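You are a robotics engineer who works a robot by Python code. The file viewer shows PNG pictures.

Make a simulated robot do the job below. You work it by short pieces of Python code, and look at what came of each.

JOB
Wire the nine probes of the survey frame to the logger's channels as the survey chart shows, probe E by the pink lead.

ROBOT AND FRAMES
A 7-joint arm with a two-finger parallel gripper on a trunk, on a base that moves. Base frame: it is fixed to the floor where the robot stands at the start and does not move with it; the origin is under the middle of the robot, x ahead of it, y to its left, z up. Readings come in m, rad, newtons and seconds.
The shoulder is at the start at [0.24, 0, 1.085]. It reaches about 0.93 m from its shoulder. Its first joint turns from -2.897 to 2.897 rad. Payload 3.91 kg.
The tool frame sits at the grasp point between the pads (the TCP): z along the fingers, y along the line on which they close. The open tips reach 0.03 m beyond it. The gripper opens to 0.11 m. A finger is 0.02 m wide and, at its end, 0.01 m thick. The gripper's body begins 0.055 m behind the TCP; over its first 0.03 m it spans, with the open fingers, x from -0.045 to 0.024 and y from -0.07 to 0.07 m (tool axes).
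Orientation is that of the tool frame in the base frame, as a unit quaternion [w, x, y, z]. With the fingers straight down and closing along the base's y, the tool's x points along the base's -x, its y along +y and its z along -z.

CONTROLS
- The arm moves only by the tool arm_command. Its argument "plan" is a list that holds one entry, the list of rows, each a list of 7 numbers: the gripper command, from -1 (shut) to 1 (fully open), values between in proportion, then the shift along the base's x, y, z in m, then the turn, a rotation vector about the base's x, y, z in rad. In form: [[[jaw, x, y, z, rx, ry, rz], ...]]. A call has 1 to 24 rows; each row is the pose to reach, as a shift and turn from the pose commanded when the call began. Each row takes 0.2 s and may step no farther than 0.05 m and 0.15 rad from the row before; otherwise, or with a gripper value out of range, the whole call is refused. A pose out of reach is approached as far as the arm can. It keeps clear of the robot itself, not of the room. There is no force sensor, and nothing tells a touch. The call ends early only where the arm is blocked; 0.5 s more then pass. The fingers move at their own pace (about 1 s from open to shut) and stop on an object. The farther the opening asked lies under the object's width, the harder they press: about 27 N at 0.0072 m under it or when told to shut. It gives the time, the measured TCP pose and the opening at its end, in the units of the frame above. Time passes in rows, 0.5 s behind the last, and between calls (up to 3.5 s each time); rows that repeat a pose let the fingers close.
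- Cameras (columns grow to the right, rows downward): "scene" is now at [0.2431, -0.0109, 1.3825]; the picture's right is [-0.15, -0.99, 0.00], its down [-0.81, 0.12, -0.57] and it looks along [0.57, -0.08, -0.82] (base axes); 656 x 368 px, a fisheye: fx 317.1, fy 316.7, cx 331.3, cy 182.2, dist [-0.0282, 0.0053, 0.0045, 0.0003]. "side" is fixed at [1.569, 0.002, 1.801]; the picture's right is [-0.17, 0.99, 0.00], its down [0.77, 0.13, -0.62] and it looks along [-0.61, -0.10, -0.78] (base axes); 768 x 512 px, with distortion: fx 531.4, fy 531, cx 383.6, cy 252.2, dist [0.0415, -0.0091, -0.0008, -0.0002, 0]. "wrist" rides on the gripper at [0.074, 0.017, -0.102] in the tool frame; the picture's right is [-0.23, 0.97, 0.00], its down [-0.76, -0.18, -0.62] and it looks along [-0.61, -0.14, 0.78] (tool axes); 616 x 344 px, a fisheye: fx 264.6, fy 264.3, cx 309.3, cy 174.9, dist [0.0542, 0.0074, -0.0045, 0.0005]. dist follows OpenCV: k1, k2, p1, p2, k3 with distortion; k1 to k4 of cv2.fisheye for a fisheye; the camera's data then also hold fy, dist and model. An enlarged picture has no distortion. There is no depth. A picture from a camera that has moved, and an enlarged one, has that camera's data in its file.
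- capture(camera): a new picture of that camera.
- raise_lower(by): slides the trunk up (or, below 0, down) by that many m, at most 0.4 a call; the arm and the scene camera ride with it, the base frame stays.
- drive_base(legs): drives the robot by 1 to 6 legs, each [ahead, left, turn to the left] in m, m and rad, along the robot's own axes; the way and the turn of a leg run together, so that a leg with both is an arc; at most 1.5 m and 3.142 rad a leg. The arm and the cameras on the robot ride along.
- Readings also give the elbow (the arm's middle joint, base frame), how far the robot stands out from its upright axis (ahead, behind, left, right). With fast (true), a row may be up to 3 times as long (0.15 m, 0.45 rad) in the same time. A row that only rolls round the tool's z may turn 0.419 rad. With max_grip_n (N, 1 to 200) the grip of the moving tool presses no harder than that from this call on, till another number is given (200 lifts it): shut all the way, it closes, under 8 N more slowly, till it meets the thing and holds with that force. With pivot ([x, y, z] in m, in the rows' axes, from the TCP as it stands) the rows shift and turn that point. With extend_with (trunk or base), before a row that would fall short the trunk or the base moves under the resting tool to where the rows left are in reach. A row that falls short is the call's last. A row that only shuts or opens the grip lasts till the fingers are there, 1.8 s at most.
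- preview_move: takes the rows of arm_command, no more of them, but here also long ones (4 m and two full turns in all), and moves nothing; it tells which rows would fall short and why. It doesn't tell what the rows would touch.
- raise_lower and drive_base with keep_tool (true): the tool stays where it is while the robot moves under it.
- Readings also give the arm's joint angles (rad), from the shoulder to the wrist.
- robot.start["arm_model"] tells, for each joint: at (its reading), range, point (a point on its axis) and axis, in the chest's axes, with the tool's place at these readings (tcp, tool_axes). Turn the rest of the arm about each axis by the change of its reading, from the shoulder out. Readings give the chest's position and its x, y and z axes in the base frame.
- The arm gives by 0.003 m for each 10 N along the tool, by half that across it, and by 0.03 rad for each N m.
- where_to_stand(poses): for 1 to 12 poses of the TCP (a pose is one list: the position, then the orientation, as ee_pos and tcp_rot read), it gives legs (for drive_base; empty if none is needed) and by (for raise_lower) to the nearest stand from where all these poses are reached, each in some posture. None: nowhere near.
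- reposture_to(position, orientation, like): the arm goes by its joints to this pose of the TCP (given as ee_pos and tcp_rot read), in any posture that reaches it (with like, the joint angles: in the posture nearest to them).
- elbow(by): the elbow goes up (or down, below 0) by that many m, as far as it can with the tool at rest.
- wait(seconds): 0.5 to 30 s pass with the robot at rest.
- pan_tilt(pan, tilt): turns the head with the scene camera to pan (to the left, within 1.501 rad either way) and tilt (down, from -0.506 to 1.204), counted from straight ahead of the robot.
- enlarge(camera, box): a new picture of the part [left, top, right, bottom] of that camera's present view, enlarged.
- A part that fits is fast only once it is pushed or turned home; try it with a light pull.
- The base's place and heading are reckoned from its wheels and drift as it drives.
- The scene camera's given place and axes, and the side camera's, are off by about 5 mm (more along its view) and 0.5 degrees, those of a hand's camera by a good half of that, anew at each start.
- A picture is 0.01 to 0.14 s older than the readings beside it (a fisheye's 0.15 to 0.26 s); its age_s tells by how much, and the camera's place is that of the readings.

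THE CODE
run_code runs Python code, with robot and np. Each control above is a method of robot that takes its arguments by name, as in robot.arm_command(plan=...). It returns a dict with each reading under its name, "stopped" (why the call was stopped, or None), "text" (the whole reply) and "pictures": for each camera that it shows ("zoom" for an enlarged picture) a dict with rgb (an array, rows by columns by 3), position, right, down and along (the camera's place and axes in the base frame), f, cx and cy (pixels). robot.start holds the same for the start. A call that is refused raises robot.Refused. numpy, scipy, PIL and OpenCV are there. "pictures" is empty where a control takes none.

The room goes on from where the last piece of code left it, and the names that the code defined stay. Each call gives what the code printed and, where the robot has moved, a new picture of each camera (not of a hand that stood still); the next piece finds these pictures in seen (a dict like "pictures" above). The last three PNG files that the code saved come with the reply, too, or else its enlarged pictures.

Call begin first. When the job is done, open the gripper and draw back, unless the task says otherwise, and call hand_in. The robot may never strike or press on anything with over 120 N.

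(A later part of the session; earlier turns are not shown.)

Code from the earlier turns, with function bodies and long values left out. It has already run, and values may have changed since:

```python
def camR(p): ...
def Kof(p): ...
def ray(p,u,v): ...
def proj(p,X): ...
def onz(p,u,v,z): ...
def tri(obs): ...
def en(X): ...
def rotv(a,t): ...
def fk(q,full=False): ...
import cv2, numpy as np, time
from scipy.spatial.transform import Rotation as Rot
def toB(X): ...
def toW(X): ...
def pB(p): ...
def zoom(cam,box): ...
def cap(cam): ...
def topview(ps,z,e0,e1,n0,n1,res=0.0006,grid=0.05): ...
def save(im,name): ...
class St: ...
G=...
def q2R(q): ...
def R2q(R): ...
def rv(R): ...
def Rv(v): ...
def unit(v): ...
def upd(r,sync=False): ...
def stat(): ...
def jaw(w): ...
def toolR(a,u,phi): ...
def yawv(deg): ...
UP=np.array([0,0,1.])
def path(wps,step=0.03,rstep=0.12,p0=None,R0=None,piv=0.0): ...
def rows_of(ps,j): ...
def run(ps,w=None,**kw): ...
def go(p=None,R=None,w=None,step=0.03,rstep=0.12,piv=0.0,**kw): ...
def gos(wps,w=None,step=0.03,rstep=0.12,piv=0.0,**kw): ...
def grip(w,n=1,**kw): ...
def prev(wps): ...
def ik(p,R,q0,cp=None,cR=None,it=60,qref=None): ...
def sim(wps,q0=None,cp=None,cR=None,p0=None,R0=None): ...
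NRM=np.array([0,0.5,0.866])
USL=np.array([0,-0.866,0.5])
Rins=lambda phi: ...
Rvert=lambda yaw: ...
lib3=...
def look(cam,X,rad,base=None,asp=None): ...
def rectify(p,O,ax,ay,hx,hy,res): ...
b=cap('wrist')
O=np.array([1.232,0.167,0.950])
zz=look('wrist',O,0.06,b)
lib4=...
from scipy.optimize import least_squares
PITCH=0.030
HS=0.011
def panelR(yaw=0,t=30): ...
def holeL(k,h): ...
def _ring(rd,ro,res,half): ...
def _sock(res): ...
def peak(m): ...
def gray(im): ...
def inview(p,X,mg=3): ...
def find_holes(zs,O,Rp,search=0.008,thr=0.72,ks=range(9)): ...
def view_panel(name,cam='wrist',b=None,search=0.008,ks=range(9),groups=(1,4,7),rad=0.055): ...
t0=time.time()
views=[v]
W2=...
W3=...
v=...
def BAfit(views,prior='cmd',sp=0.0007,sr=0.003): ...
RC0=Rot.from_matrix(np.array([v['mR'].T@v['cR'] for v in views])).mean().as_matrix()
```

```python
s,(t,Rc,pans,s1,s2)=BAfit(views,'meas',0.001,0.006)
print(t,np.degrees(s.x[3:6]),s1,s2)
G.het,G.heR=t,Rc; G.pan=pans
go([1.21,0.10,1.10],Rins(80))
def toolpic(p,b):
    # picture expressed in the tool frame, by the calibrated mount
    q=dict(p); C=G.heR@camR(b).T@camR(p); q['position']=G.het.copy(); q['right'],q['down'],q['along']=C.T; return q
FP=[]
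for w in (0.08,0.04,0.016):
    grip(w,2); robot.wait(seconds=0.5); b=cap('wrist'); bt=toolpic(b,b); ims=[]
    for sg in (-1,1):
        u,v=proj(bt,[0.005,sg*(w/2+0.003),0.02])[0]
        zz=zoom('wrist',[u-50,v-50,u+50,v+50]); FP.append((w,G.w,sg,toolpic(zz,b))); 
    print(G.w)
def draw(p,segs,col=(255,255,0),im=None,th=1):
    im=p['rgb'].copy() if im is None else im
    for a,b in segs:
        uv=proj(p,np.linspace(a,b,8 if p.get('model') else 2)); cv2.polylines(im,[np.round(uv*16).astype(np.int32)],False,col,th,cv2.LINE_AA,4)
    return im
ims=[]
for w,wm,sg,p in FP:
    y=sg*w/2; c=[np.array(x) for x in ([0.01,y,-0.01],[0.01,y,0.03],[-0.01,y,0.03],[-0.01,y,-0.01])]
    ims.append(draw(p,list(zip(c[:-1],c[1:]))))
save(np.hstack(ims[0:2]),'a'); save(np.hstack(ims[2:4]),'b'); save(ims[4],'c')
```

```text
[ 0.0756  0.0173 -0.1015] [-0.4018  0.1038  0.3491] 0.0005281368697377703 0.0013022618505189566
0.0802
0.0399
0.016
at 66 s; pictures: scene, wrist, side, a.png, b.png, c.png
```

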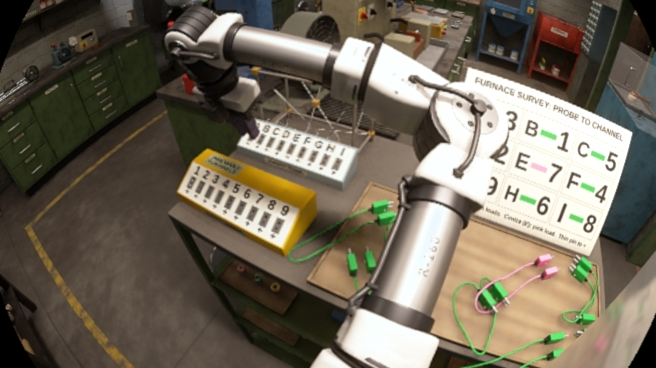

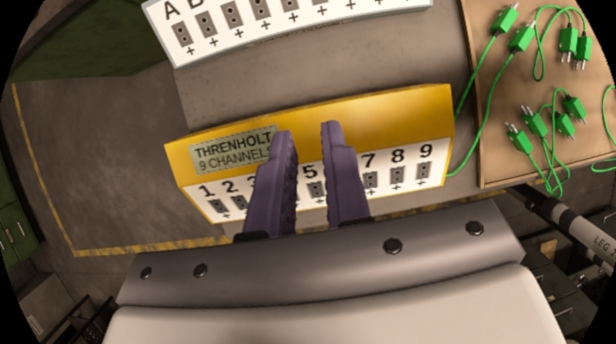

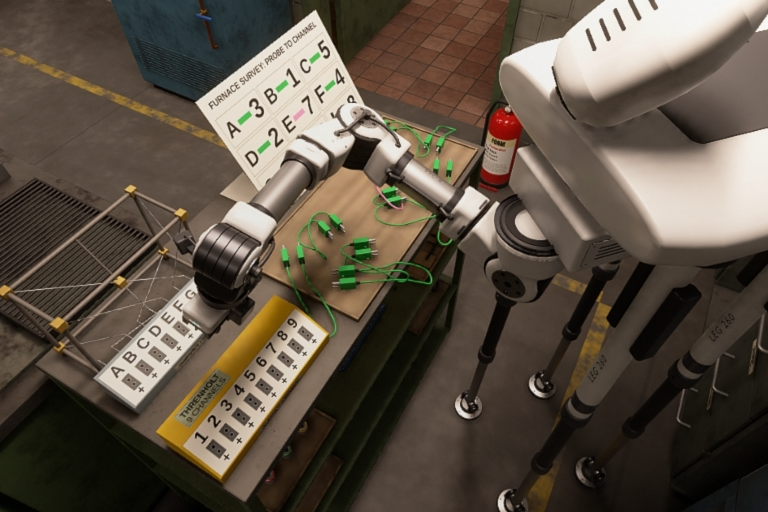

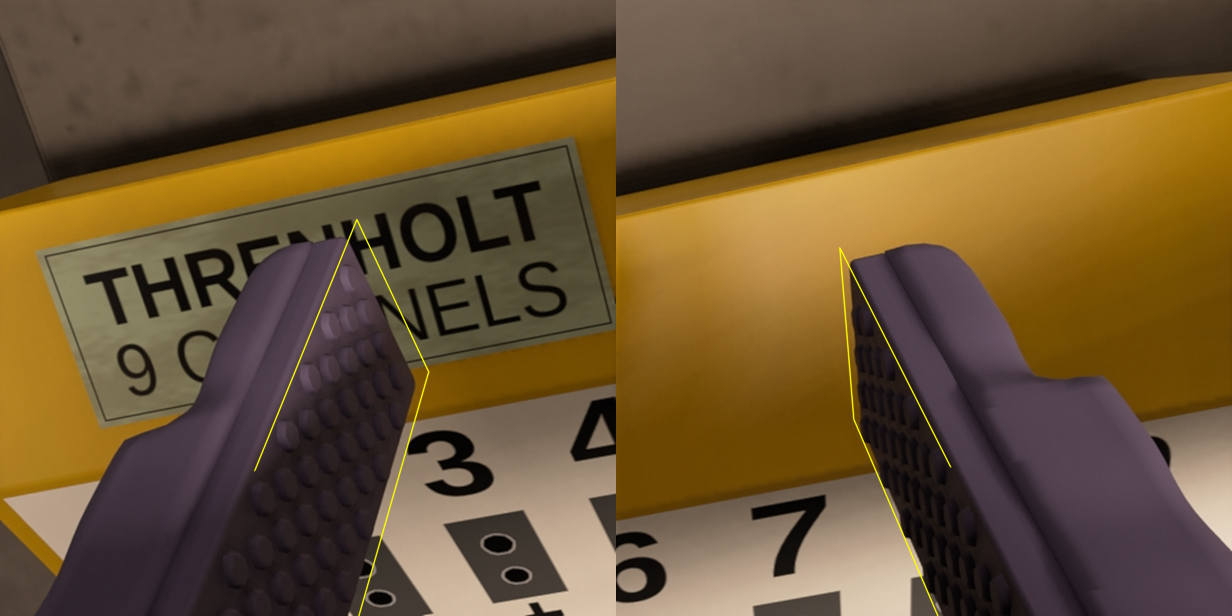

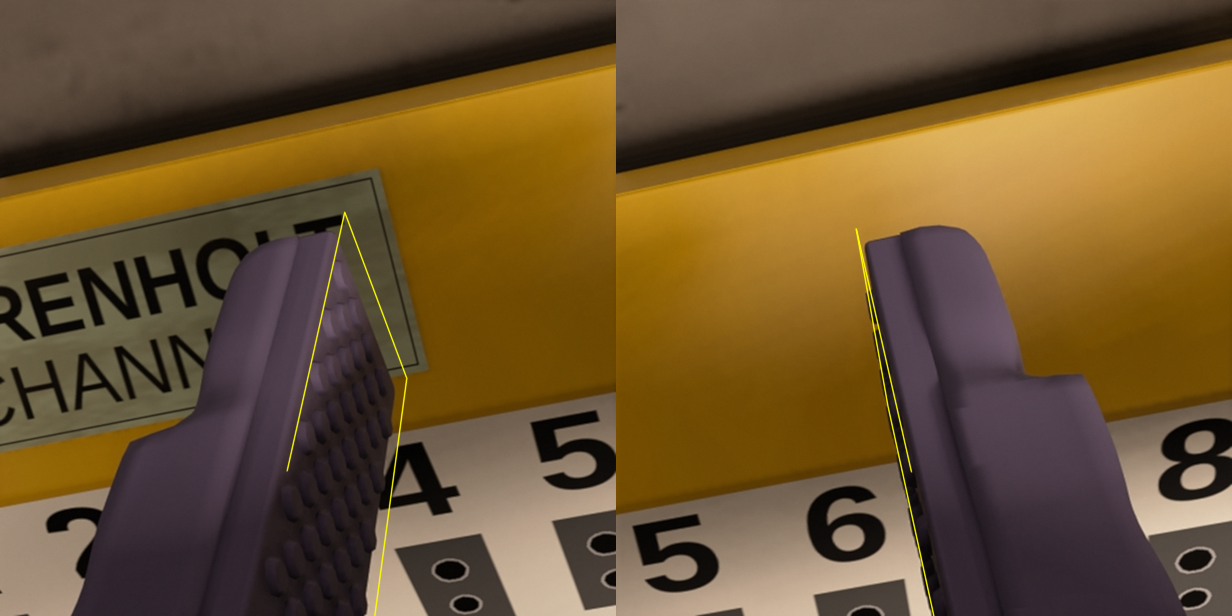

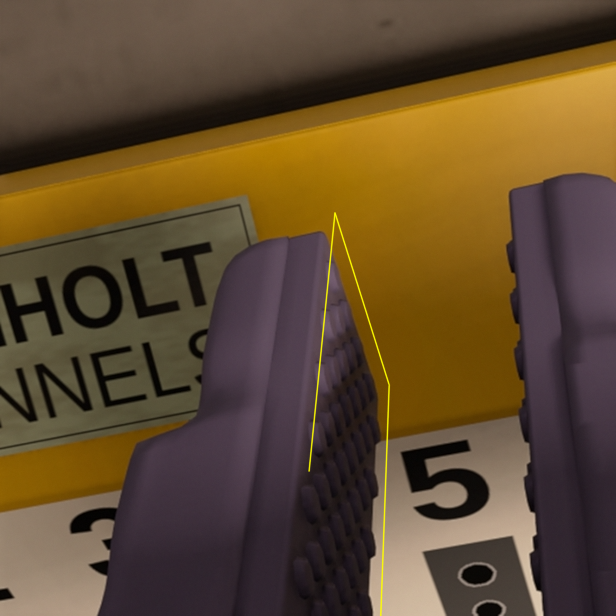

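```python
lib5 = r'''
def wpose():
    # best guess of the true tool pose: between commanded and measured
    return 0.5*(G.p+G.mp), Rv(0.5*rv(G.mR@G.R.T))@G.R
def fixw(p,b,pose=None):
    tp,tR=pose if pose is not None else wpose(); q=dict(p); C=tR@G.heR@camR(b).T@camR(p)
    q['position']=tp+tR@G.het; q['right'],q['down'],q['along']=C.T; return q
def wlook(X,rad,asp=1.0,pose=None):
    b=cap('wrist'); bf=fixw(b,b,pose); X=np.asarray(X,float)
    u,v=proj(bf,X)[0]; h=max(b['f']*rad/np.linalg.norm(X-bf['position']),20); H,W=b['rgb'].shape[:2]
    return fixw(zoom('wrist',[max(0,u-h),max(0,v-h*asp),min(W,u+h),min(H,v+h*asp)]),b,pose)
def aim(X,R,d=0.17,tgt=(0.022,0.0,0.075)):
    # tool position that puts X in free view of the hand camera, at distance d
    return np.asarray(X,float)-R@(G.het+unit(np.array(tgt)-G.het)*d)
'''
exec(lib5)
G.jw=0.09
X=np.array([0.955,0.15,0.92])
R=Rvert(-60)
gos([([1.1,0.12,1.12],Rvert(-75)),(aim(X,R,0.2),R)]); robot.wait(seconds=0.5); stat()
A1=wlook(X,0.05); save(A1,'a')
R=Rvert(-150)
go(aim(X,R,0.2),R); robot.wait(seconds=0.5); stat()
A2=wlook(X,0.05); save(A2,'b')
```

```text
t 69.2 p [0.9468 0.1652 1.0093] err_mm [1.9 0.5 0.3] rot_deg [ 0.22 -0.08 -0.18] w 0.0905 q [ 1.79  1.74 -1.22  2.34 -1.2   1.7   0.92] elb [0.6  0.24 1.16] chestz 1.084
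t 73.0 p [0.9706 0.1591 1.0082] err_mm [ 1.  -1.  -0.8] rot_deg [ 0.2  -0.16  0.1 ] w 0.0905 q [ 1.76  1.89 -1.3   2.31 -1.15  1.54  2.47] elb [0.62 0.24 1.21] chestz 1.086
at 73 s; pictures: scene, wrist, side, a.png, b.png
```

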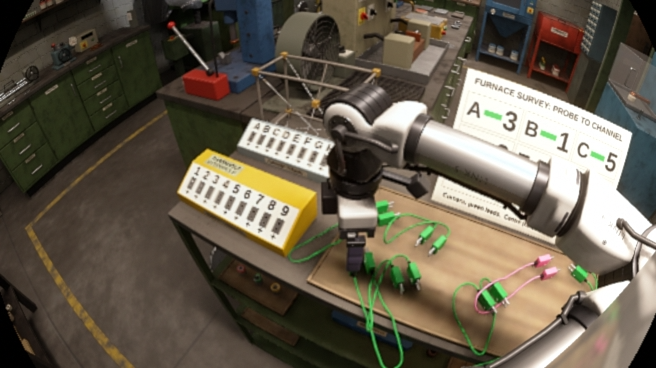

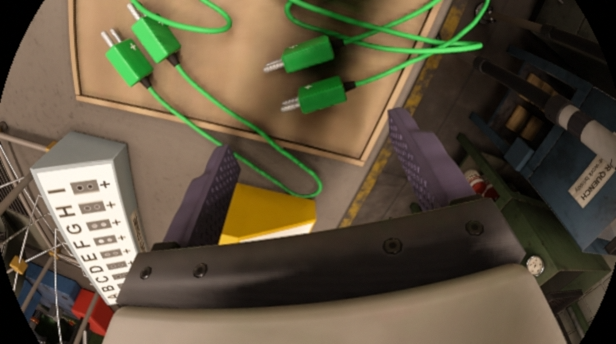

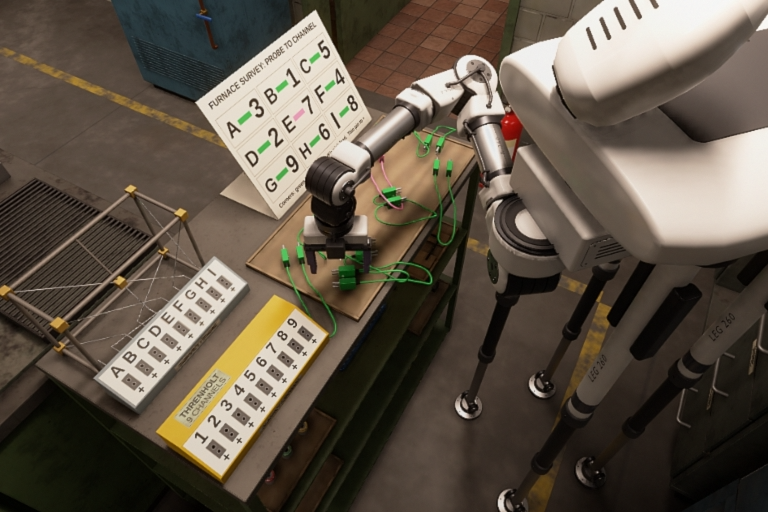

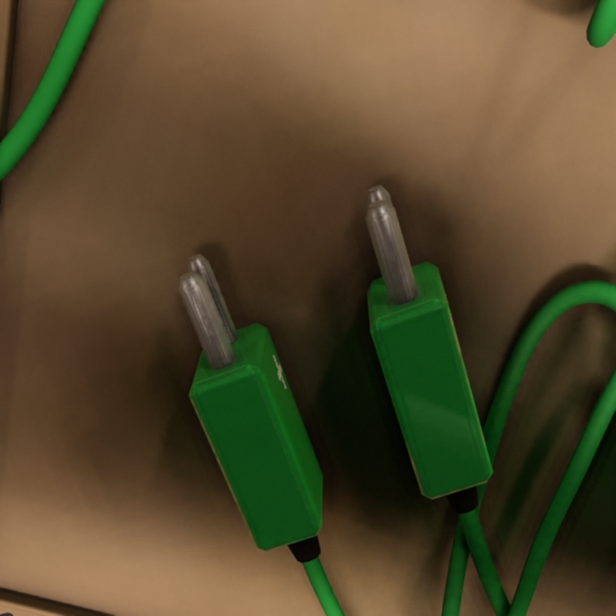

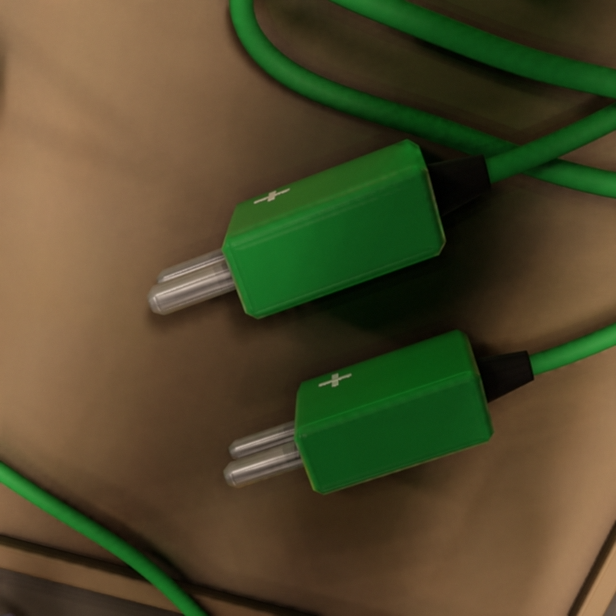

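```python
R=Rvert(-150); R=Rv(R[:,1]*np.radians(-30))@R
print(R, aim(X,R,0.2), aim(X,R,0.2)+R@G.het)
go(aim(X,R,0.2),R); robot.wait(seconds=0.5); stat()
A3=wlook(X,0.05); save(A3,'a')
for nm,a,b in [('thick tip 1',(186,275),(226,479)),('thick tip 2',(378,205),(151,303)),('thin tip 1',(197,257),(231,451))]:
    print(nm,tri([(A1,*a),(A2,*b)]))
```

```text
[[-0.75  -0.5    0.433]
 [-0.433  0.866  0.25 ]
 [-0.5   -0.    -0.866]] [0.9291 0.1366 1.006 ] [0.8198 0.0935 1.0561]
t 74.9 p [0.9299 0.1359 1.0065] err_mm [ 0.8 -0.7  0.5] rot_deg [-0.2  -0.37  0.12] w 0.0905 q [ 1.97  1.57 -1.29  2.16 -0.96  1.52  2.13] elb [0.56 0.29 1.09] chestz 1.086
thick tip 1 (array([0.9779, 0.1409, 0.935 ]), [0.0, 0.0])
thick tip 2 (array([0.9518, 0.1227, 0.9351]), [0.0, 0.0])
thin tip 1 (array([0.9773, 0.1408, 0.924 ]), [0.0, 0.0])
at 75 s; pictures: scene, wrist, side, a.png
```

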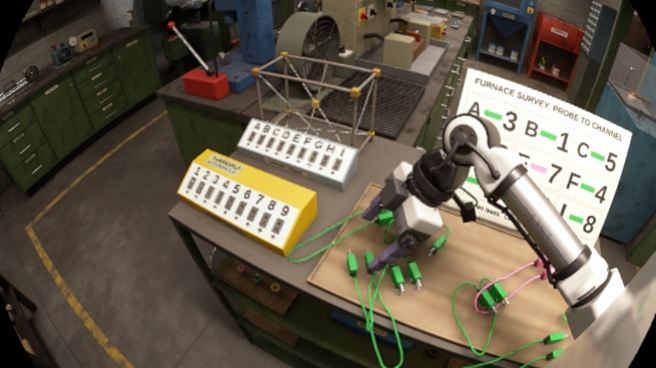

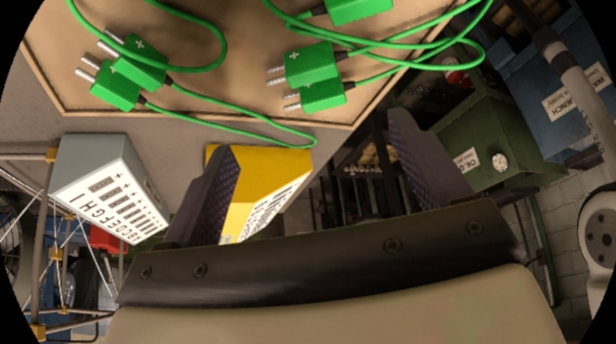

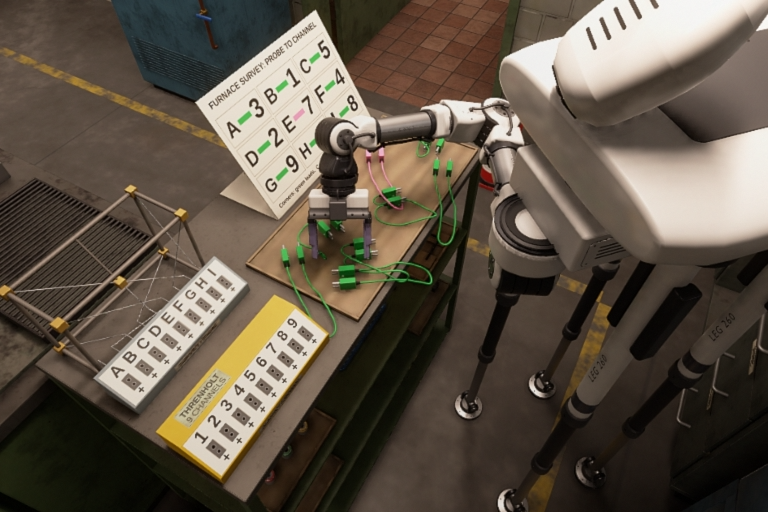

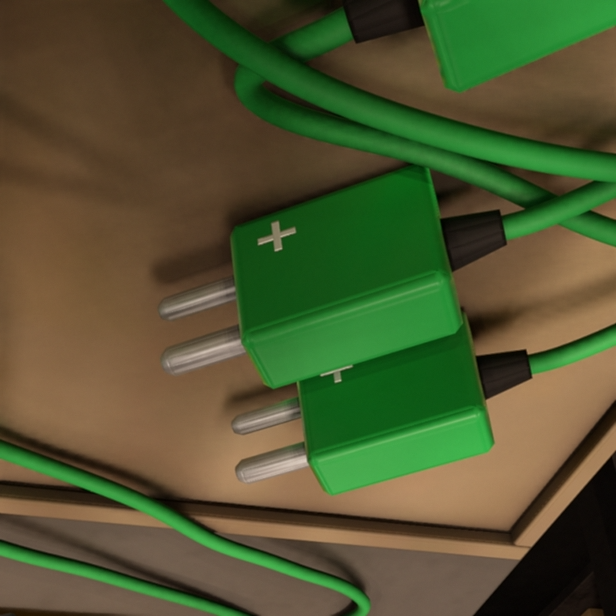

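```python
lib6 = r'''
from scipy.spatial import ConvexHull
from scipy.ndimage import map_coordinates
if not hasattr(G,'dim'): G.dim=np.array([0.031,0.012,0.025,0.014,0.0022,0.0018,0.001])  # L,T,H,Lp,r1,r2,chamfer
def plugR(a,u): a=unit(a); u=unit(u-a*(a@u)); return np.array([a,np.cross(u,a),u]).T
def parts(D):
    L,T,H,Lp,r1,r2,c=D; V=[]
    for sx,x in ((1,0),(-1,-L)):
        for sy in(-1,1):
            for sz in(-1,1):
                P=np.array([x,sy*T/2,sz*H/2]); s=np.array([sx,sy,sz])*c
                for m in ([0,1,1],[1,0,1],[1,1,0]): V.append(P-s*m)
    th=np.arange(20)*np.pi/10; out=[np.array(V)]
    def ring(x,r,z): return np.stack([np.full(20,x),r*np.cos(th),z+r*np.sin(th)],1)
    for r,z in ((r1,HS/2),(r2,-HS/2)): out.append(np.r_[ring(0,r,z),ring(Lp-0.0014,r,z),ring(Lp,r*0.55,z)])
    out.append(np.r_[ring(-L,0.0043,0),ring(-L-0.009,0.0027,0)])
    return out
def fingers(w):
    out=[]
    for s in(-1,1):
        y=w/2
        out.append(np.array([[x,s*yy,z] for x in(-.0105,.0105) for yy in(y-0.0003,y+.0105) for z in(0.03,0.01)]))
        out.append(np.array([[x,s*yy,z] for x in(-.0115,.0115) for yy in(y-0.0003,y+.0165) for z in(0.013,-0.055)]))
    return out
def feats(p,col):
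    key='_f'+col
    if key not in p:
        im=cv2.GaussianBlur(p['rgb'].astype(np.float32),(0,0),0.8); R,Gc,B=im[...,0],im[...,1],im[...,2]; S=R+Gc+B+25
        if col=='g': f=np.clip((Gc-np.maximum(R,B))/S*5+0.3,0,1)
        else: f=np.clip(np.minimum((B-Gc)/S*14+0.35,(R-B)/S*14-0.3),0,1)
        m=np.clip((B/(np.maximum(R,Gc)+4)-0.5)*4,0,1)*(1-f)
        p[key]=(f,m,np.log(S))
    return p[key]
def _ins(poly,uv,mg):
    return np.array([cv2.pointPolygonTest(poly,(float(a),float(b)),True)>-mg for a,b in uv])
def _hull(uv): return cv2.convexHull(uv.astype(np.float32))
def samples(p,O,R,D,occ=(),sp=0.0015):
    PS=parts(D); UV=[proj(p,O+V@R.T) for V in PS]; HL=[_hull(u) for u in UV]; px=p['f']/np.linalg.norm(O-p['position']); out=[]
    OC=[_hull(proj(p,V)) for V in occ]; camL=R.T@(p['position']-O)
    for i in range(3):
        hv=ConvexHull(UV[i]).vertices; rows=[]
        for a,b in zip(hv,np.roll(hv,-1)):
            d=UV[i][b]-UV[i][a]; ln=np.linalg.norm(d)
            if ln<0.0005*px: continue
            if i>0 and max(a,b)<20: continue
            n=max(1,int(round(ln/(sp*px))))
            for t in (np.arange(n)+0.5)/n: rows.append((a,b,t,d[1]/ln,-d[0]/ln))
        if not rows: continue
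        A=np.array(rows); a=A[:,0].astype(int); b=A[:,1].astype(int); t=A[:,2:3]; uv=proj(p,O+(PS[i][a]*(1-t)+PS[i][b]*t)@R.T)
        h,w=p['rgb'].shape[:2]; ok=(uv[:,0]>4)&(uv[:,0]<w-5)&(uv[:,1]>4)&(uv[:,1]<h-5)
        for j in range(4):
            if j==i: continue
            if i>0 and j==0 and camL[0]>0: continue
            ok&=~_ins(HL[j],uv,0.0004*px)
        for hl in OC: ok&=~_ins(hl,uv,0.0005*px)
        out.append((i,a[ok],b[ok],t[ok],A[ok,3:5],uv[ok]))
    return out,px
def edges(p,O,R,D,col,rng,occ=(),pinmode='metal'):
    S,px=samples(p,O,R,D,occ); F=feats(p,col); out=[]; N=max(3,int(rng*px)); k=max(2,int(0.0004*px)); s=np.arange(-N-k,N+k+1)
    for i,a,b,t,nr,uv in S:
        if len(a)==0: continue
        pts=uv[:,None,:]+s[None,:,None]*nr[:,None,:]
        f=F[0] if i==0 else (F[1] if pinmode=='metal' else F[2])
        v=map_coordinates(f,[pts[...,1],pts[...,0]],order=1,mode='nearest')
        ker=np.r_[np.linspace(0.5,1,k),0,-np.linspace(1,0.5,k)]; ker/=ker[:k].sum()
        r=np.array([np.correlate(x,ker,'valid') for x in v])
        if i>0 and pinmode!='metal': r=abs(r)
        j=(r*(1-0.3*(np.arange(-N,N+1)/N)**2)).argmax(1); n=np.arange(len(j)); sc=r[n,j]
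        jj=np.clip(j,1,2*N-1); den=r[n,jj-1]-2*r[n,jj]+r[n,jj+1]; off=np.clip(0.5*(r[n,jj-1]-r[n,jj+1])/(den-1e-9),-1,1)
        ok=(sc>0.25)&(j>0)&(j<2*N)
        out.append((i,a[ok],b[ok],t[ok],nr[ok],(uv+(jj+off-N)[:,None]*nr)[ok],len(a)))
    return out,px
def eres(p,O,R,D,E,px,PS=None):
    PS=PS or parts(D); out=[np.zeros(0)]
    for i,a,b,t,nr,uv,_ in E:
        if len(a): out.append(((proj(p,O+(PS[i][a]*(1-t)+PS[i][b]*t)@R.T)-uv)*nr).sum(1)/px)
    return np.concatenate(out)
def drawplug(p,O,R,D=None,im=None,col=(255,255,0),E=None):
    D=G.dim if D is None else D; im=p['rgb'].copy() if im is None else im
    for V in parts(D)[:3]: cv2.polylines(im,[np.round(_hull(proj(p,O+V@R.T))*16).astype(np.int32)],True,col,1,cv2.LINE_AA,4)
    if E:
        for e_ in E:
            for u,v in e_[5]: cv2.circle(im,(int(round(u)),int(round(v))),1,(255,0,0),-1)
    return im
'''
exec(lib6)
# joint fit: dims, two plugs upright, per-view shifts
yaw0=np.radians([-58,-58]); a0=yawv(-58)
O0=[np.array([0.9776,0.1409,0.9295])-0.0135*a0,np.array([0.9518,0.1227,0.9295])-0.0135*a0]
VW=[A1,A2,A3]
def unp(x):
    D=G.dim+x[:7]; pl=[(O0[j]+[x[7+3*j],x[8+3*j],x[13]],plugR(yawv(np.degrees(yaw0[j]+x[9+3*j])),UP)) for j in (0,1)]
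    vs=[]
    for i,p in enumerate(VW):
        q=dict(p); d=x[14+6*i:20+6*i]; Q=Rv(d[3:]); c=np.array([0.955,0.15,0.93]); q['position']=c+Q@(p['position']-c)+d[:3]; q['right'],q['down'],q['along']=(Q@camR(p)).T; vs.append(q)
    return D,pl,vs
for p in VW: feats(p,'g')
x=np.zeros(32)
for rng in (0.003,0.002,0.0012,0.0008,0.0006):
    D,pl,vs=unp(x); EE=[[edges(p,O,R,D,'g',rng,occ=([pl[1][0]+parts(D)[0]@pl[1][1].T] if (j==0 and i==2) else [])) for j,(O,R) in enumerate(pl)] for i,p in enumerate(vs)]
    def f(x):
        D,pl,vs=unp(x); PS=parts(D); out=[eres(p,O,R,D,*EE[i][j],PS)/0.0001 for i,p in enumerate(vs) for j,(O,R) in enumerate(pl)]
        out.append(x[14:]/np.tile([.001]*3+[.005]*3,3)); out.append(x[6:7]/0.0003); return np.concatenate(out)
    s=least_squares(f,x,loss='soft_l1',x_scale=0.001); x=s.x; print(rng,len(s.fun),np.median(abs(s.fun)),unp(x)[0]*1e3)
D,pl,vs=unp(x); print(pl,x[14:].reshape(3,6))
ims=[]
for i,p in enumerate(vs):
    im=None
    for j,(O,R) in enumerate(pl): im=drawplug(p,O,R,D,im,E=EE[i][j][0])
    ims.append(im[100:560,120:580])
save(np.hstack(ims),'a')
```

```text
0.003 395 0.7567700060496316 [31.9504 13.1897 24.0846 14.7445  2.1511  1.7307  1.3803]
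0.002 476 0.6828306614550683 [32.4648 13.0034 24.4404 14.7593  2.1115  1.7174  1.3641]
0.0012 475 0.6768427683317364 [32.4321 12.9869 24.4017 14.758   2.1114  1.7205  1.3345]
0.0008 471 0.6627877022051016 [32.4021 12.971  24.4027 14.7427  2.1087  1.725   1.335 ]
0.0006 461 0.6359366829548755 [32.3043 12.9073 24.4163 14.7684  2.1092  1.727   1.3061]
[(array([0.9686, 0.1525, 0.9296]), array([[ 0.5819,  0.8133,  0.    ],
       [-0.8133,  0.5819,  0.    ],
       [ 0.    , -0.    ,  1.    ]])), (array([0.943 , 0.1344, 0.9296]), array([[ 0.5786,  0.8156,  0.    ],
       [-0.8156,  0.5786,  0.    ],
       [ 0.    , -0.    ,  1.    ]]))] [[-0.0006 -0.0001 -0.      0.0019 -0.001  -0.0026]
 [-0.0004 -0.0004  0.0003 -0.0053 -0.0042  0.0027]
 [ 0.0018  0.0005 -0.0003 -0.0016  0.0034 -0.    ]]
at 75 s; pictures: a.png
```

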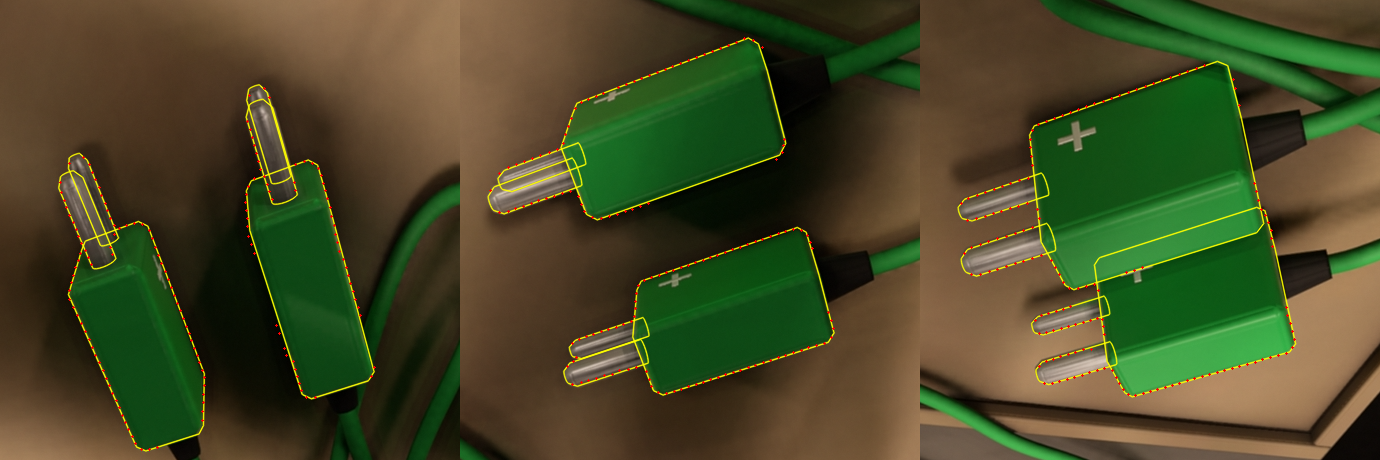

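```python
G.dim=np.array([0.0322,0.0128,0.0243,0.0148,0.00211,0.00173,0.0013])
lib7 = r'''
ZT=0.9175
def fitplug(ps,O,R,sig,col='g',rngs=(0.003,0.002,0.0012,0.0007),occ=(),pinmode='metal',prior=None,sref=0.00012):
    if isinstance(ps,dict): ps=[ps]
    Op,Rp=prior if prior is not None else (O,R); sig=np.array(sig,float); PS=parts(G.dim); c=np.array([-0.016,0,0])
    def pose(x):
        R1=Rp@Rv(x[3:]); return Op+Rp@(c+x[:3])-R1@c,R1
    x=np.r_[Rp.T@(O+R@c-Op)-c,rv(Rp.T@R)]
    for rng in rngs:
        O1,R1=pose(x); EE=[edges(p,O1,R1,G.dim,col,rng,occ,pinmode) for p in ps]
        def f(x):
            O1,R1=pose(x); r=np.concatenate([eres(p,O1,R1,G.dim,*E,PS) for p,E in zip(ps,EE)])/max(sref,rng/6)
            return np.r_[np.sign(r)*np.sqrt(np.log1p(r*r)),x/sig]
        s=least_squares(f,x,x_scale=[.001]*3+[.03]*3); x=s.x
    O1,R1=pose(x); r=np.concatenate([eres(p,O1,R1,G.dim,*E,PS) for p,E in zip(ps,EE)]); tot=sum(e_[6] for E in EE for e_ in E[0])
    sd=np.sqrt(np.diag(np.linalg.inv(s.jac.T@s.jac)))
    return O1,R1,dict(good=int((abs(r)<0.00025).sum()),tot=tot,x=x,sd=sd,E=EE)
def coarse(p,O,R,col='g',dr=0.008,da=20,occ=()):
    F=feats(p,col); best=(-1,)
    px=p['f']/np.linalg.norm(O-p['position']); fb=[cv2.GaussianBlur(f,(0,0),0.0005*px) for f in F[:2]]; c=np.array([-0.016,0,0]); C=O+R@c
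    g=np.arange(-dr,dr+1e-6,0.001); DX,DY=[a.ravel() for a in np.meshgrid(g,g)]; sh=proj(p,C+np.stack([DX,DY,0*DX],1))-proj(p,C)
    for an in np.arange(-da,da+0.1,4):
        R1=Rv([0,0,np.radians(an)])@R; O1=C-R1@c; S,_=samples(p,O1,R1,G.dim,(),0.002); sc=np.zeros(len(sh)); n=0
        for i,a,b,t,nr,uv in S:
            if len(a)==0: continue
            f=fb[min(i,1)]; A=(uv-nr*0.0009*px)[None]+sh[:,None]; B=(uv+nr*0.0009*px)[None]+sh[:,None]
            sc+=(map_coordinates(f,[A[...,1],A[...,0]],order=1,mode='nearest')-map_coordinates(f,[B[...,1],B[...,0]],order=1,mode='nearest')).sum(1); n+=len(a)
        j=sc.argmax()
        if sc[j]/n>best[0]: best=(sc[j]/n,O1+[DX[j],DY[j],0],R1)
    return best
def yawof(R): return float(np.degrees(np.arctan2(R[1,0],R[0,0])))
def crop(im,p,X,rad):
    u,v=proj(p,X)[0]; h=p['f']*rad/np.linalg.norm(X-p['position']); M=np.array([[200/h,0,200-u*200/h],[0,200/h,200-v*200/h]])
    return cv2.warpAffine(im,M,(400,400),flags=cv2.INTER_LINEAR)
def fingW(pose=None):
    tp,tR=pose if pose is not None else wpose(); return [tp+V@tR.T for V in fingers(G.w)]
def measure(O,R,col='g',co=True,dr=0.008,da=20,sz=0.001,tilt=0.01):
    p=wlook(O+R@[-0.01,0,0],0.04); occ=fingW(); s=0
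    if co: s,O,R=coarse(p,O,R,col,dr,da)
    up=np.abs(R.T@UP)>0.7
    O,R,I=fitplug(p,O,R,np.r_[np.where(up,sz,0.01),np.where(up,0.3,tilt)],col,occ=occ,rngs=(0.002,0.0012,0.0007))
    print('plug',O,'yaw %.1f'%yawof(R),'coarse %.2f'%s,'good',I['good'],'/',I['tot'],'tilt',np.degrees(I['x'][3:5]).round(1))
    G.ims.append(crop(drawplug(p,O,R),p,O+R@[-0.01,0,0],0.036)); return O,R,I
def show(name='a'):
    ims=G.ims[-6:]; G.ims=[]
    if not ims: return
    if len(ims)>3: ims=ims+[np.zeros_like(ims[0])]*(6-len(ims)); save(np.vstack([np.hstack(ims[:3]),np.hstack(ims[3:])]),name)
    else: save(np.hstack(ims),name)
def gpose(O,R,phi,T=None):
    # tool pose for a grasp across the plug's thickness
    Rt=toolR(R[:,0],R[:,2],phi)
    if T is None: T=np.array([-0.013,0,-0.0025])
    return O+R@np.asarray(T)-Rt[:,2]*0.03,Rt
def level(R): return plugR(yawv(yawof(R)),UP)
def settle(): upd(robot.wait(seconds=0.5))
'''
exec(lib7); G.ims=[]
Oa=np.array([0.958,-0.001,0.9296]); Ra=plugR(yawv(-133),UP)
p,Rt=gpose(Oa,Ra,45); H=p-Rt[:,2]*0.065
W=[([0.96,0.11,1.06],Rvert(-135)),(H+[0,0,0.03],Rt),(H,Rt)]
sim(W+[(p,Rt)])
gos(W,w=0.04); settle(); stat()
save(topview(wlook(Oa,0.07),0.93,0.90,1.04,-0.05,0.09,0.00025,0.02),'b')
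```

```text
[0.96 0.11 1.06] q [ 1.73  1.89 -1.23  2.12 -1.12  1.68  2.08] err 0.0 elb [0.63 0.24 1.21] wr [0.96 0.11 1.26]
[1.013 0.058 1.024] q [ 1.29  2.11 -1.62  2.16 -1.67  1.83  2.39] err 0.0 elb [0.76 0.18 1.27] wr [1.11 0.16 1.17]
[1.013 0.058 0.994] q [ 1.26  2.09 -1.7   2.18 -1.7   1.79  2.44] err 0.0 elb [0.77 0.17 1.26] wr [1.11 0.16 1.14]
[0.981 0.024 0.948] q [ 1.3   2.05 -1.83  2.16 -1.83  1.68  2.41] err 0.0 elb [0.75 0.17 1.25] wr [1.08 0.13 1.09]
t 78.9 p [1.0117 0.0567 0.9933] err_mm [-1.  -0.9 -1. ] rot_deg [ 0.12  0.03 -0.14] w 0.0403 q [ 1.27  2.02 -1.66  2.17 -1.74  1.86  2.42] elb [0.76 0.16 1.24] chestz 1.086
at 79 s; pictures: scene, wrist, side, b.png
```

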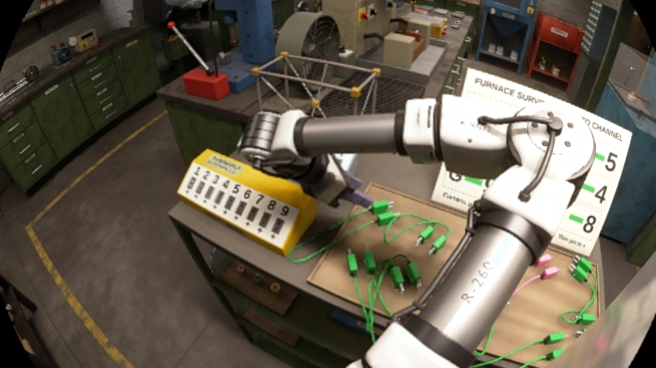

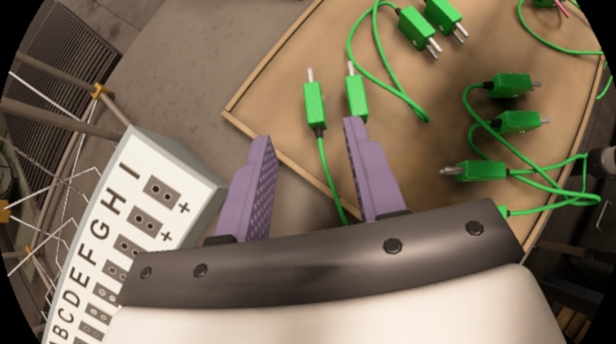

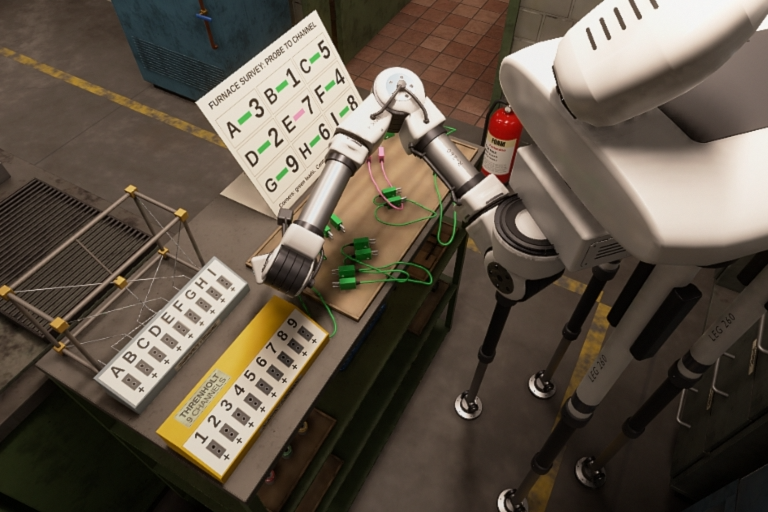

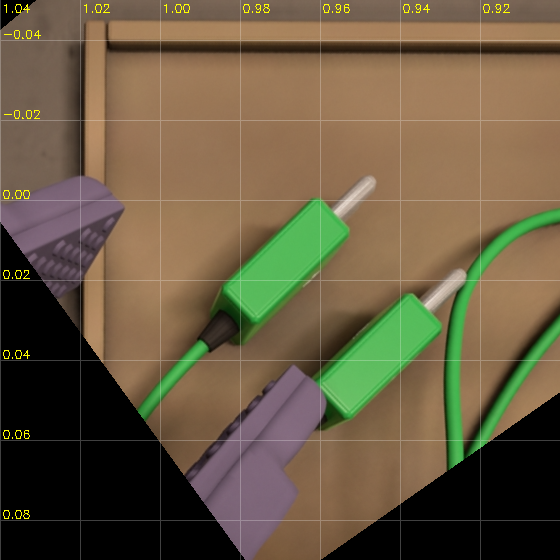

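```python
lib8 = r'''
def rel(p,R,pose=None):
    tp,tR=pose if pose is not None else wpose(); return G.p+(p-tp), R@tR.T@G.R
def intool(O,R,pose=None):
    tp,tR=pose if pose is not None else wpose(); return tR.T@(O-tp),tR.T@R
def handview(rad=0.034):
    O,R=G.hand; b=cap('wrist'); bt=toolpic(b,b); X=O+R@[-0.008,0,0]; u,v=proj(bt,X)[0]; h=b['f']*rad/np.linalg.norm(X-G.het)
    return toolpic(zoom('wrist',[u-h,v-h,u+h,v+h]),b)
def inhand(col='g',sig=(0.002,0.0005,0.001,0.01,0.05,0.01),pinmode='metal',rngs=(0.002,0.0012,0.0007,0.0005),keep=True):
    O,R=G.hand; p=handview(); O,R,I=fitplug(p,O,R,sig,col,occ=fingers(G.w),pinmode=pinmode,rngs=rngs)
    print('in hand',O*1e3,'phi %.1f'%np.degrees(np.arctan2(R[2,0],R[0,0])),'d',(I['x']*[1e3,1e3,1e3,57.3,57.3,57.3]).round(2),'sd',(I['sd']*[1e3,1e3,1e3,57.3,57.3,57.3]).round(2),'good',I['good'],'/',I['tot'],'w',G.w)
    G.ims.append(crop(drawplug(p,O,R,E=I['E'][0][0]),p,O+R@[-0.008,0,0],0.028))
    if keep: G.hand=(O,R)
    return O,R,I
def square(O,R):
    # a held plug is centred and squared by the pads
    y=np.array([0,1.,0]); c=O+R@[-0.016,0,0]; c[1]=0; a=R[:,0].copy(); a[1]=0; a=unit(a)
    if abs(R[1,1])>0.7: w=y*np.sign(R[1,1]); R1=np.array([a,w,np.cross(a,w)]).T
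    else: u=y*np.sign(R[1,2]); R1=np.array([a,np.cross(u,a),u]).T
    return c-R1@[-0.016,0,0],R1
'''
exec(lib8)
Oa,Ra,I=measure(Oa,Ra)
p,Rt=gpose(Oa,level(Ra),45)
grip(0.0185); go(*rel(p-Rt[:,2]*0.035,Rt)); settle(); stat()
Oa,Ra,I=measure(Oa,Ra,co=False)
p,Rt=gpose(Oa,level(Ra),45); print(intool(p,Rt))
show()
```

```text
plug [0.9592 0.0078 0.9296] yaw -137.0 coarse 0.70 good 39 / 76 tilt [ 0. -0.]
t 80.8 p [1.0045 0.0492 0.9728] err_mm [ 1.7  0.9 -0.7] rot_deg [-0.01 -0.05  0.09] w 0.0183 q [ 1.25  1.99 -1.71  2.15 -1.76  1.86  2.48] elb [0.77 0.16 1.22] chestz 1.086
plug [0.9592 0.0078 0.9296] yaw -137.0 coarse 0.00 good 32 / 65 tilt [ 0. -0.]
(array([0.001 , 0.0003, 0.0362]), array([[ 1.    ,  0.0028, -0.001 ],
       [-0.0028,  1.    , -0.0004],
       [ 0.001 ,  0.0004,  1.    ]]))
at 81 s; pictures: scene, wrist, side, a.png
```

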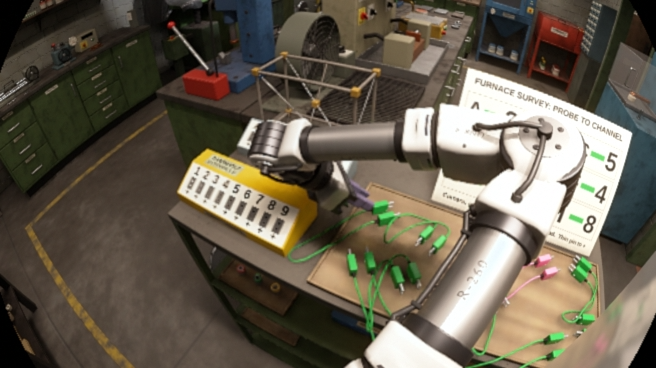

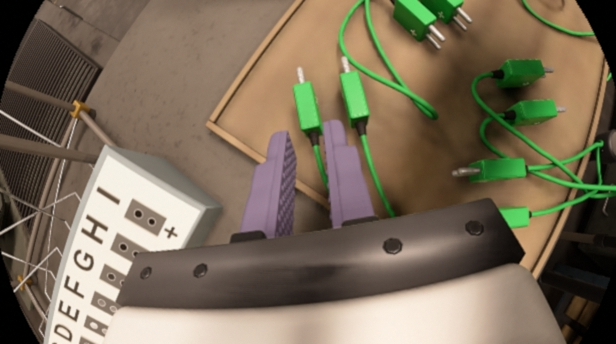

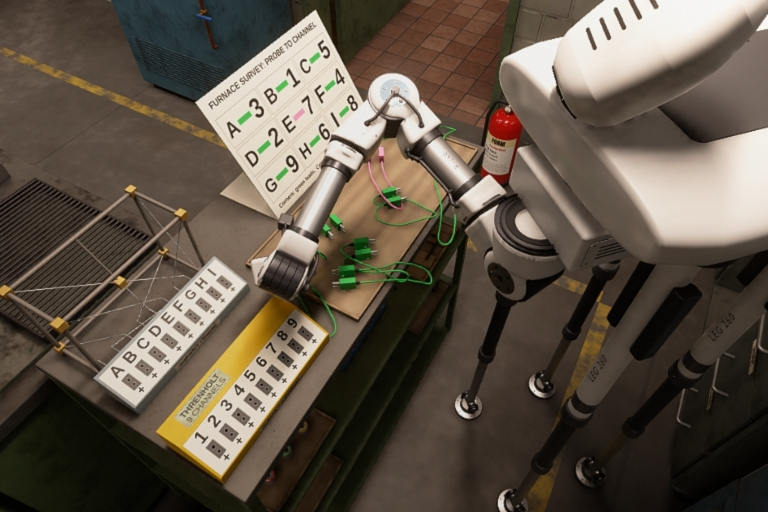

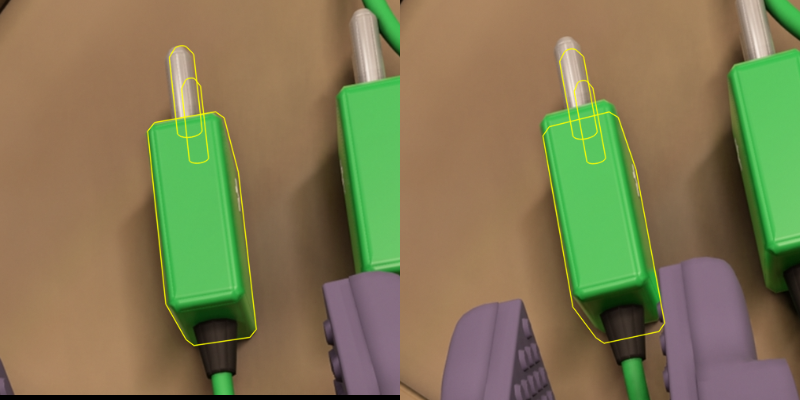

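```python
lib9 = r'''
def fitplug(ps,O,R,sig,col='g',rngs=(0.003,0.002,0.0012,0.0007),occ=(),pinmode='metal',prior=None,sref=0.00012):
    if isinstance(ps,dict): ps=[ps]
    Op,Rp=prior if prior is not None else (O,R); sig=np.array(sig,float); PS=parts(G.dim); c=np.array([-0.016,0,0])
    def pose(x):
        R1=Rp@Rv(x[3:]); return Op+Rp@(c+x[:3])-R1@c,R1
    x=np.r_[Rp.T@(O+R@c-Op)-c,rv(Rp.T@R)]; h=np.array([1e-5]*3+[1e-3]*3)
    for rng in rngs:
        O1,R1=pose(x); EE=[edges(p,O1,R1,G.dim,col,rng,occ,pinmode) for p in ps]
        def f(x):
            O1,R1=pose(x); return np.concatenate([eres(p,O1,R1,G.dim,*E,PS) for p,E in zip(ps,EE)])
        r=f(x); J=np.stack([(f(x+np.eye(6)[i]*h[i])-r)/h[i] for i in range(6)],1); x0=x.copy()
        for sc in np.geomspace(rng/2,max(sref,rng/8),8):
            rr=r+J@(x-x0); w=1/(1+(rr/sc/1.5)**2)/max(sc,sref)**2*0.5
            Hs=(J.T*w)@J+np.diag(1/sig**2); x=x-np.linalg.solve(Hs,(J.T*w)@rr+x/sig**2)
    O1,R1=pose(x); r=f(x); tot=sum(e_[6] for E in EE for e_ in E[0])
    return O1,R1,dict(good=int((abs(r)<0.00025).sum()),tot=tot,x=x,sd=np.sqrt(np.diag(np.linalg.inv(Hs))),E=EE)
def measure(O,R,col='g',co=True,dr=0.008,da=20,sz=0.001,tilt=0.01):
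    p=wlook(O+R@[-0.01,0,0],0.04); occ=fingW(); s=0
    if co: s,O,R=coarse(p,O,R,col,dr,da)
    up=np.abs(R.T@UP)>0.7
    O,R,I=fitplug(p,O,R,np.r_[np.where(up,sz,0.01),np.where(up,0.3,tilt)],col,occ=occ,rngs=(0.003,0.002,0.0012,0.0007))
    print('plug',O,'yaw %.1f'%yawof(R),'coarse %.2f'%s,'good',I['good'],'/',I['tot'],'tilt',np.degrees(I['x'][3:5]).round(1))
    G.ims.append(crop(drawplug(p,O,R,E=I['E'][0][0]),p,O+R@[-0.01,0,0],0.036)); return O,R,I
'''
exec(lib9)
Oa,Ra,I=measure(Oa,Ra,co=False)
p,Rt=gpose(Oa,level(Ra),45); print(intool(p,Rt),I['sd'])
show()
```

```text
plug [0.9578 0.0061 0.9299] yaw -136.0 coarse 0.00 good 59 / 66 tilt [ 0.4 -0.2]
(array([0.0027, 0.0006, 0.0375]), array([[ 0.9999,  0.0147, -0.0011],
       [-0.0148,  0.9998, -0.0123],
       [ 0.0009,  0.0123,  0.9999]])) [0.0003 0.0001 0.0005 0.0031 0.0082 0.0023]
at 81 s; pictures: a.png
```

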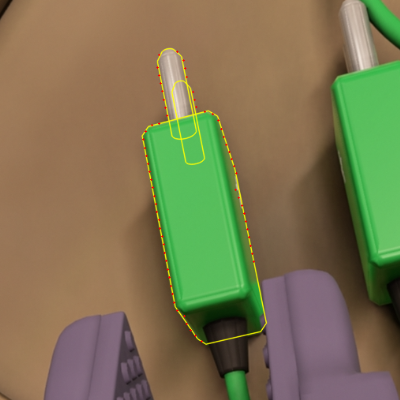

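```python
go(*rel(p,Rt),step=0.012); settle(); stat()
Oa,Ra,I=measure(Oa,Ra,co=False)
G.hand=square(*intool(Oa,Ra)); print(intool(Oa,Ra))
grip(0.0,2,max_grip_n=25); settle(); inhand(keep=False)
go(G.p+[0,0,0.035],step=0.012); settle(); stat()
inhand()
show()
```

```text
t 82.5 p [0.9818 0.0314 0.9496] err_mm [0.2 2.  0.7] rot_deg [ 0.03 -0.06 -0.06] w 0.0183 q [ 1.3   1.96 -1.77  2.15 -1.85  1.8   2.44] elb [0.75 0.16 1.22] chestz 1.086
plug [0.9579 0.0068 0.9293] yaw -135.9 coarse 0.00 good 37 / 44 tilt [0.1 0. ]
(array([ 0.0095, -0.0005,  0.0378]), array([[ 0.7092,  0.0032,  0.705 ],
       [-0.004 , -1.    ,  0.0085],
       [ 0.705 , -0.0089, -0.7091]]))
in hand [ 9.5798 -0.0406 38.1146] phi 44.3 d [ 0.22  0.   -0.32 -0.15 -0.52  0.13] sd [0.24 0.16 0.59 0.38 0.7  0.28] good 27 / 28 w 0.0119
t 85.5 p [0.9808 0.0296 0.9846] err_mm [-0.8  0.2  0.7] rot_deg [-0.02 -0.09  0.08] w 0.0119 q [ 1.33  2.01 -1.7   2.14 -1.79  1.82  2.38] elb [0.74 0.17 1.23] chestz 1.086
in hand [ 9.5922 -0.0467 38.0702] phi 44.2 d [ 0.2   0.01 -0.31 -0.2  -0.64  0.11] sd [0.24 0.16 0.58 0.39 0.7  0.29] good 28 / 28 w 0.0119
at 85 s; pictures: scene, wrist, side, a.png
```

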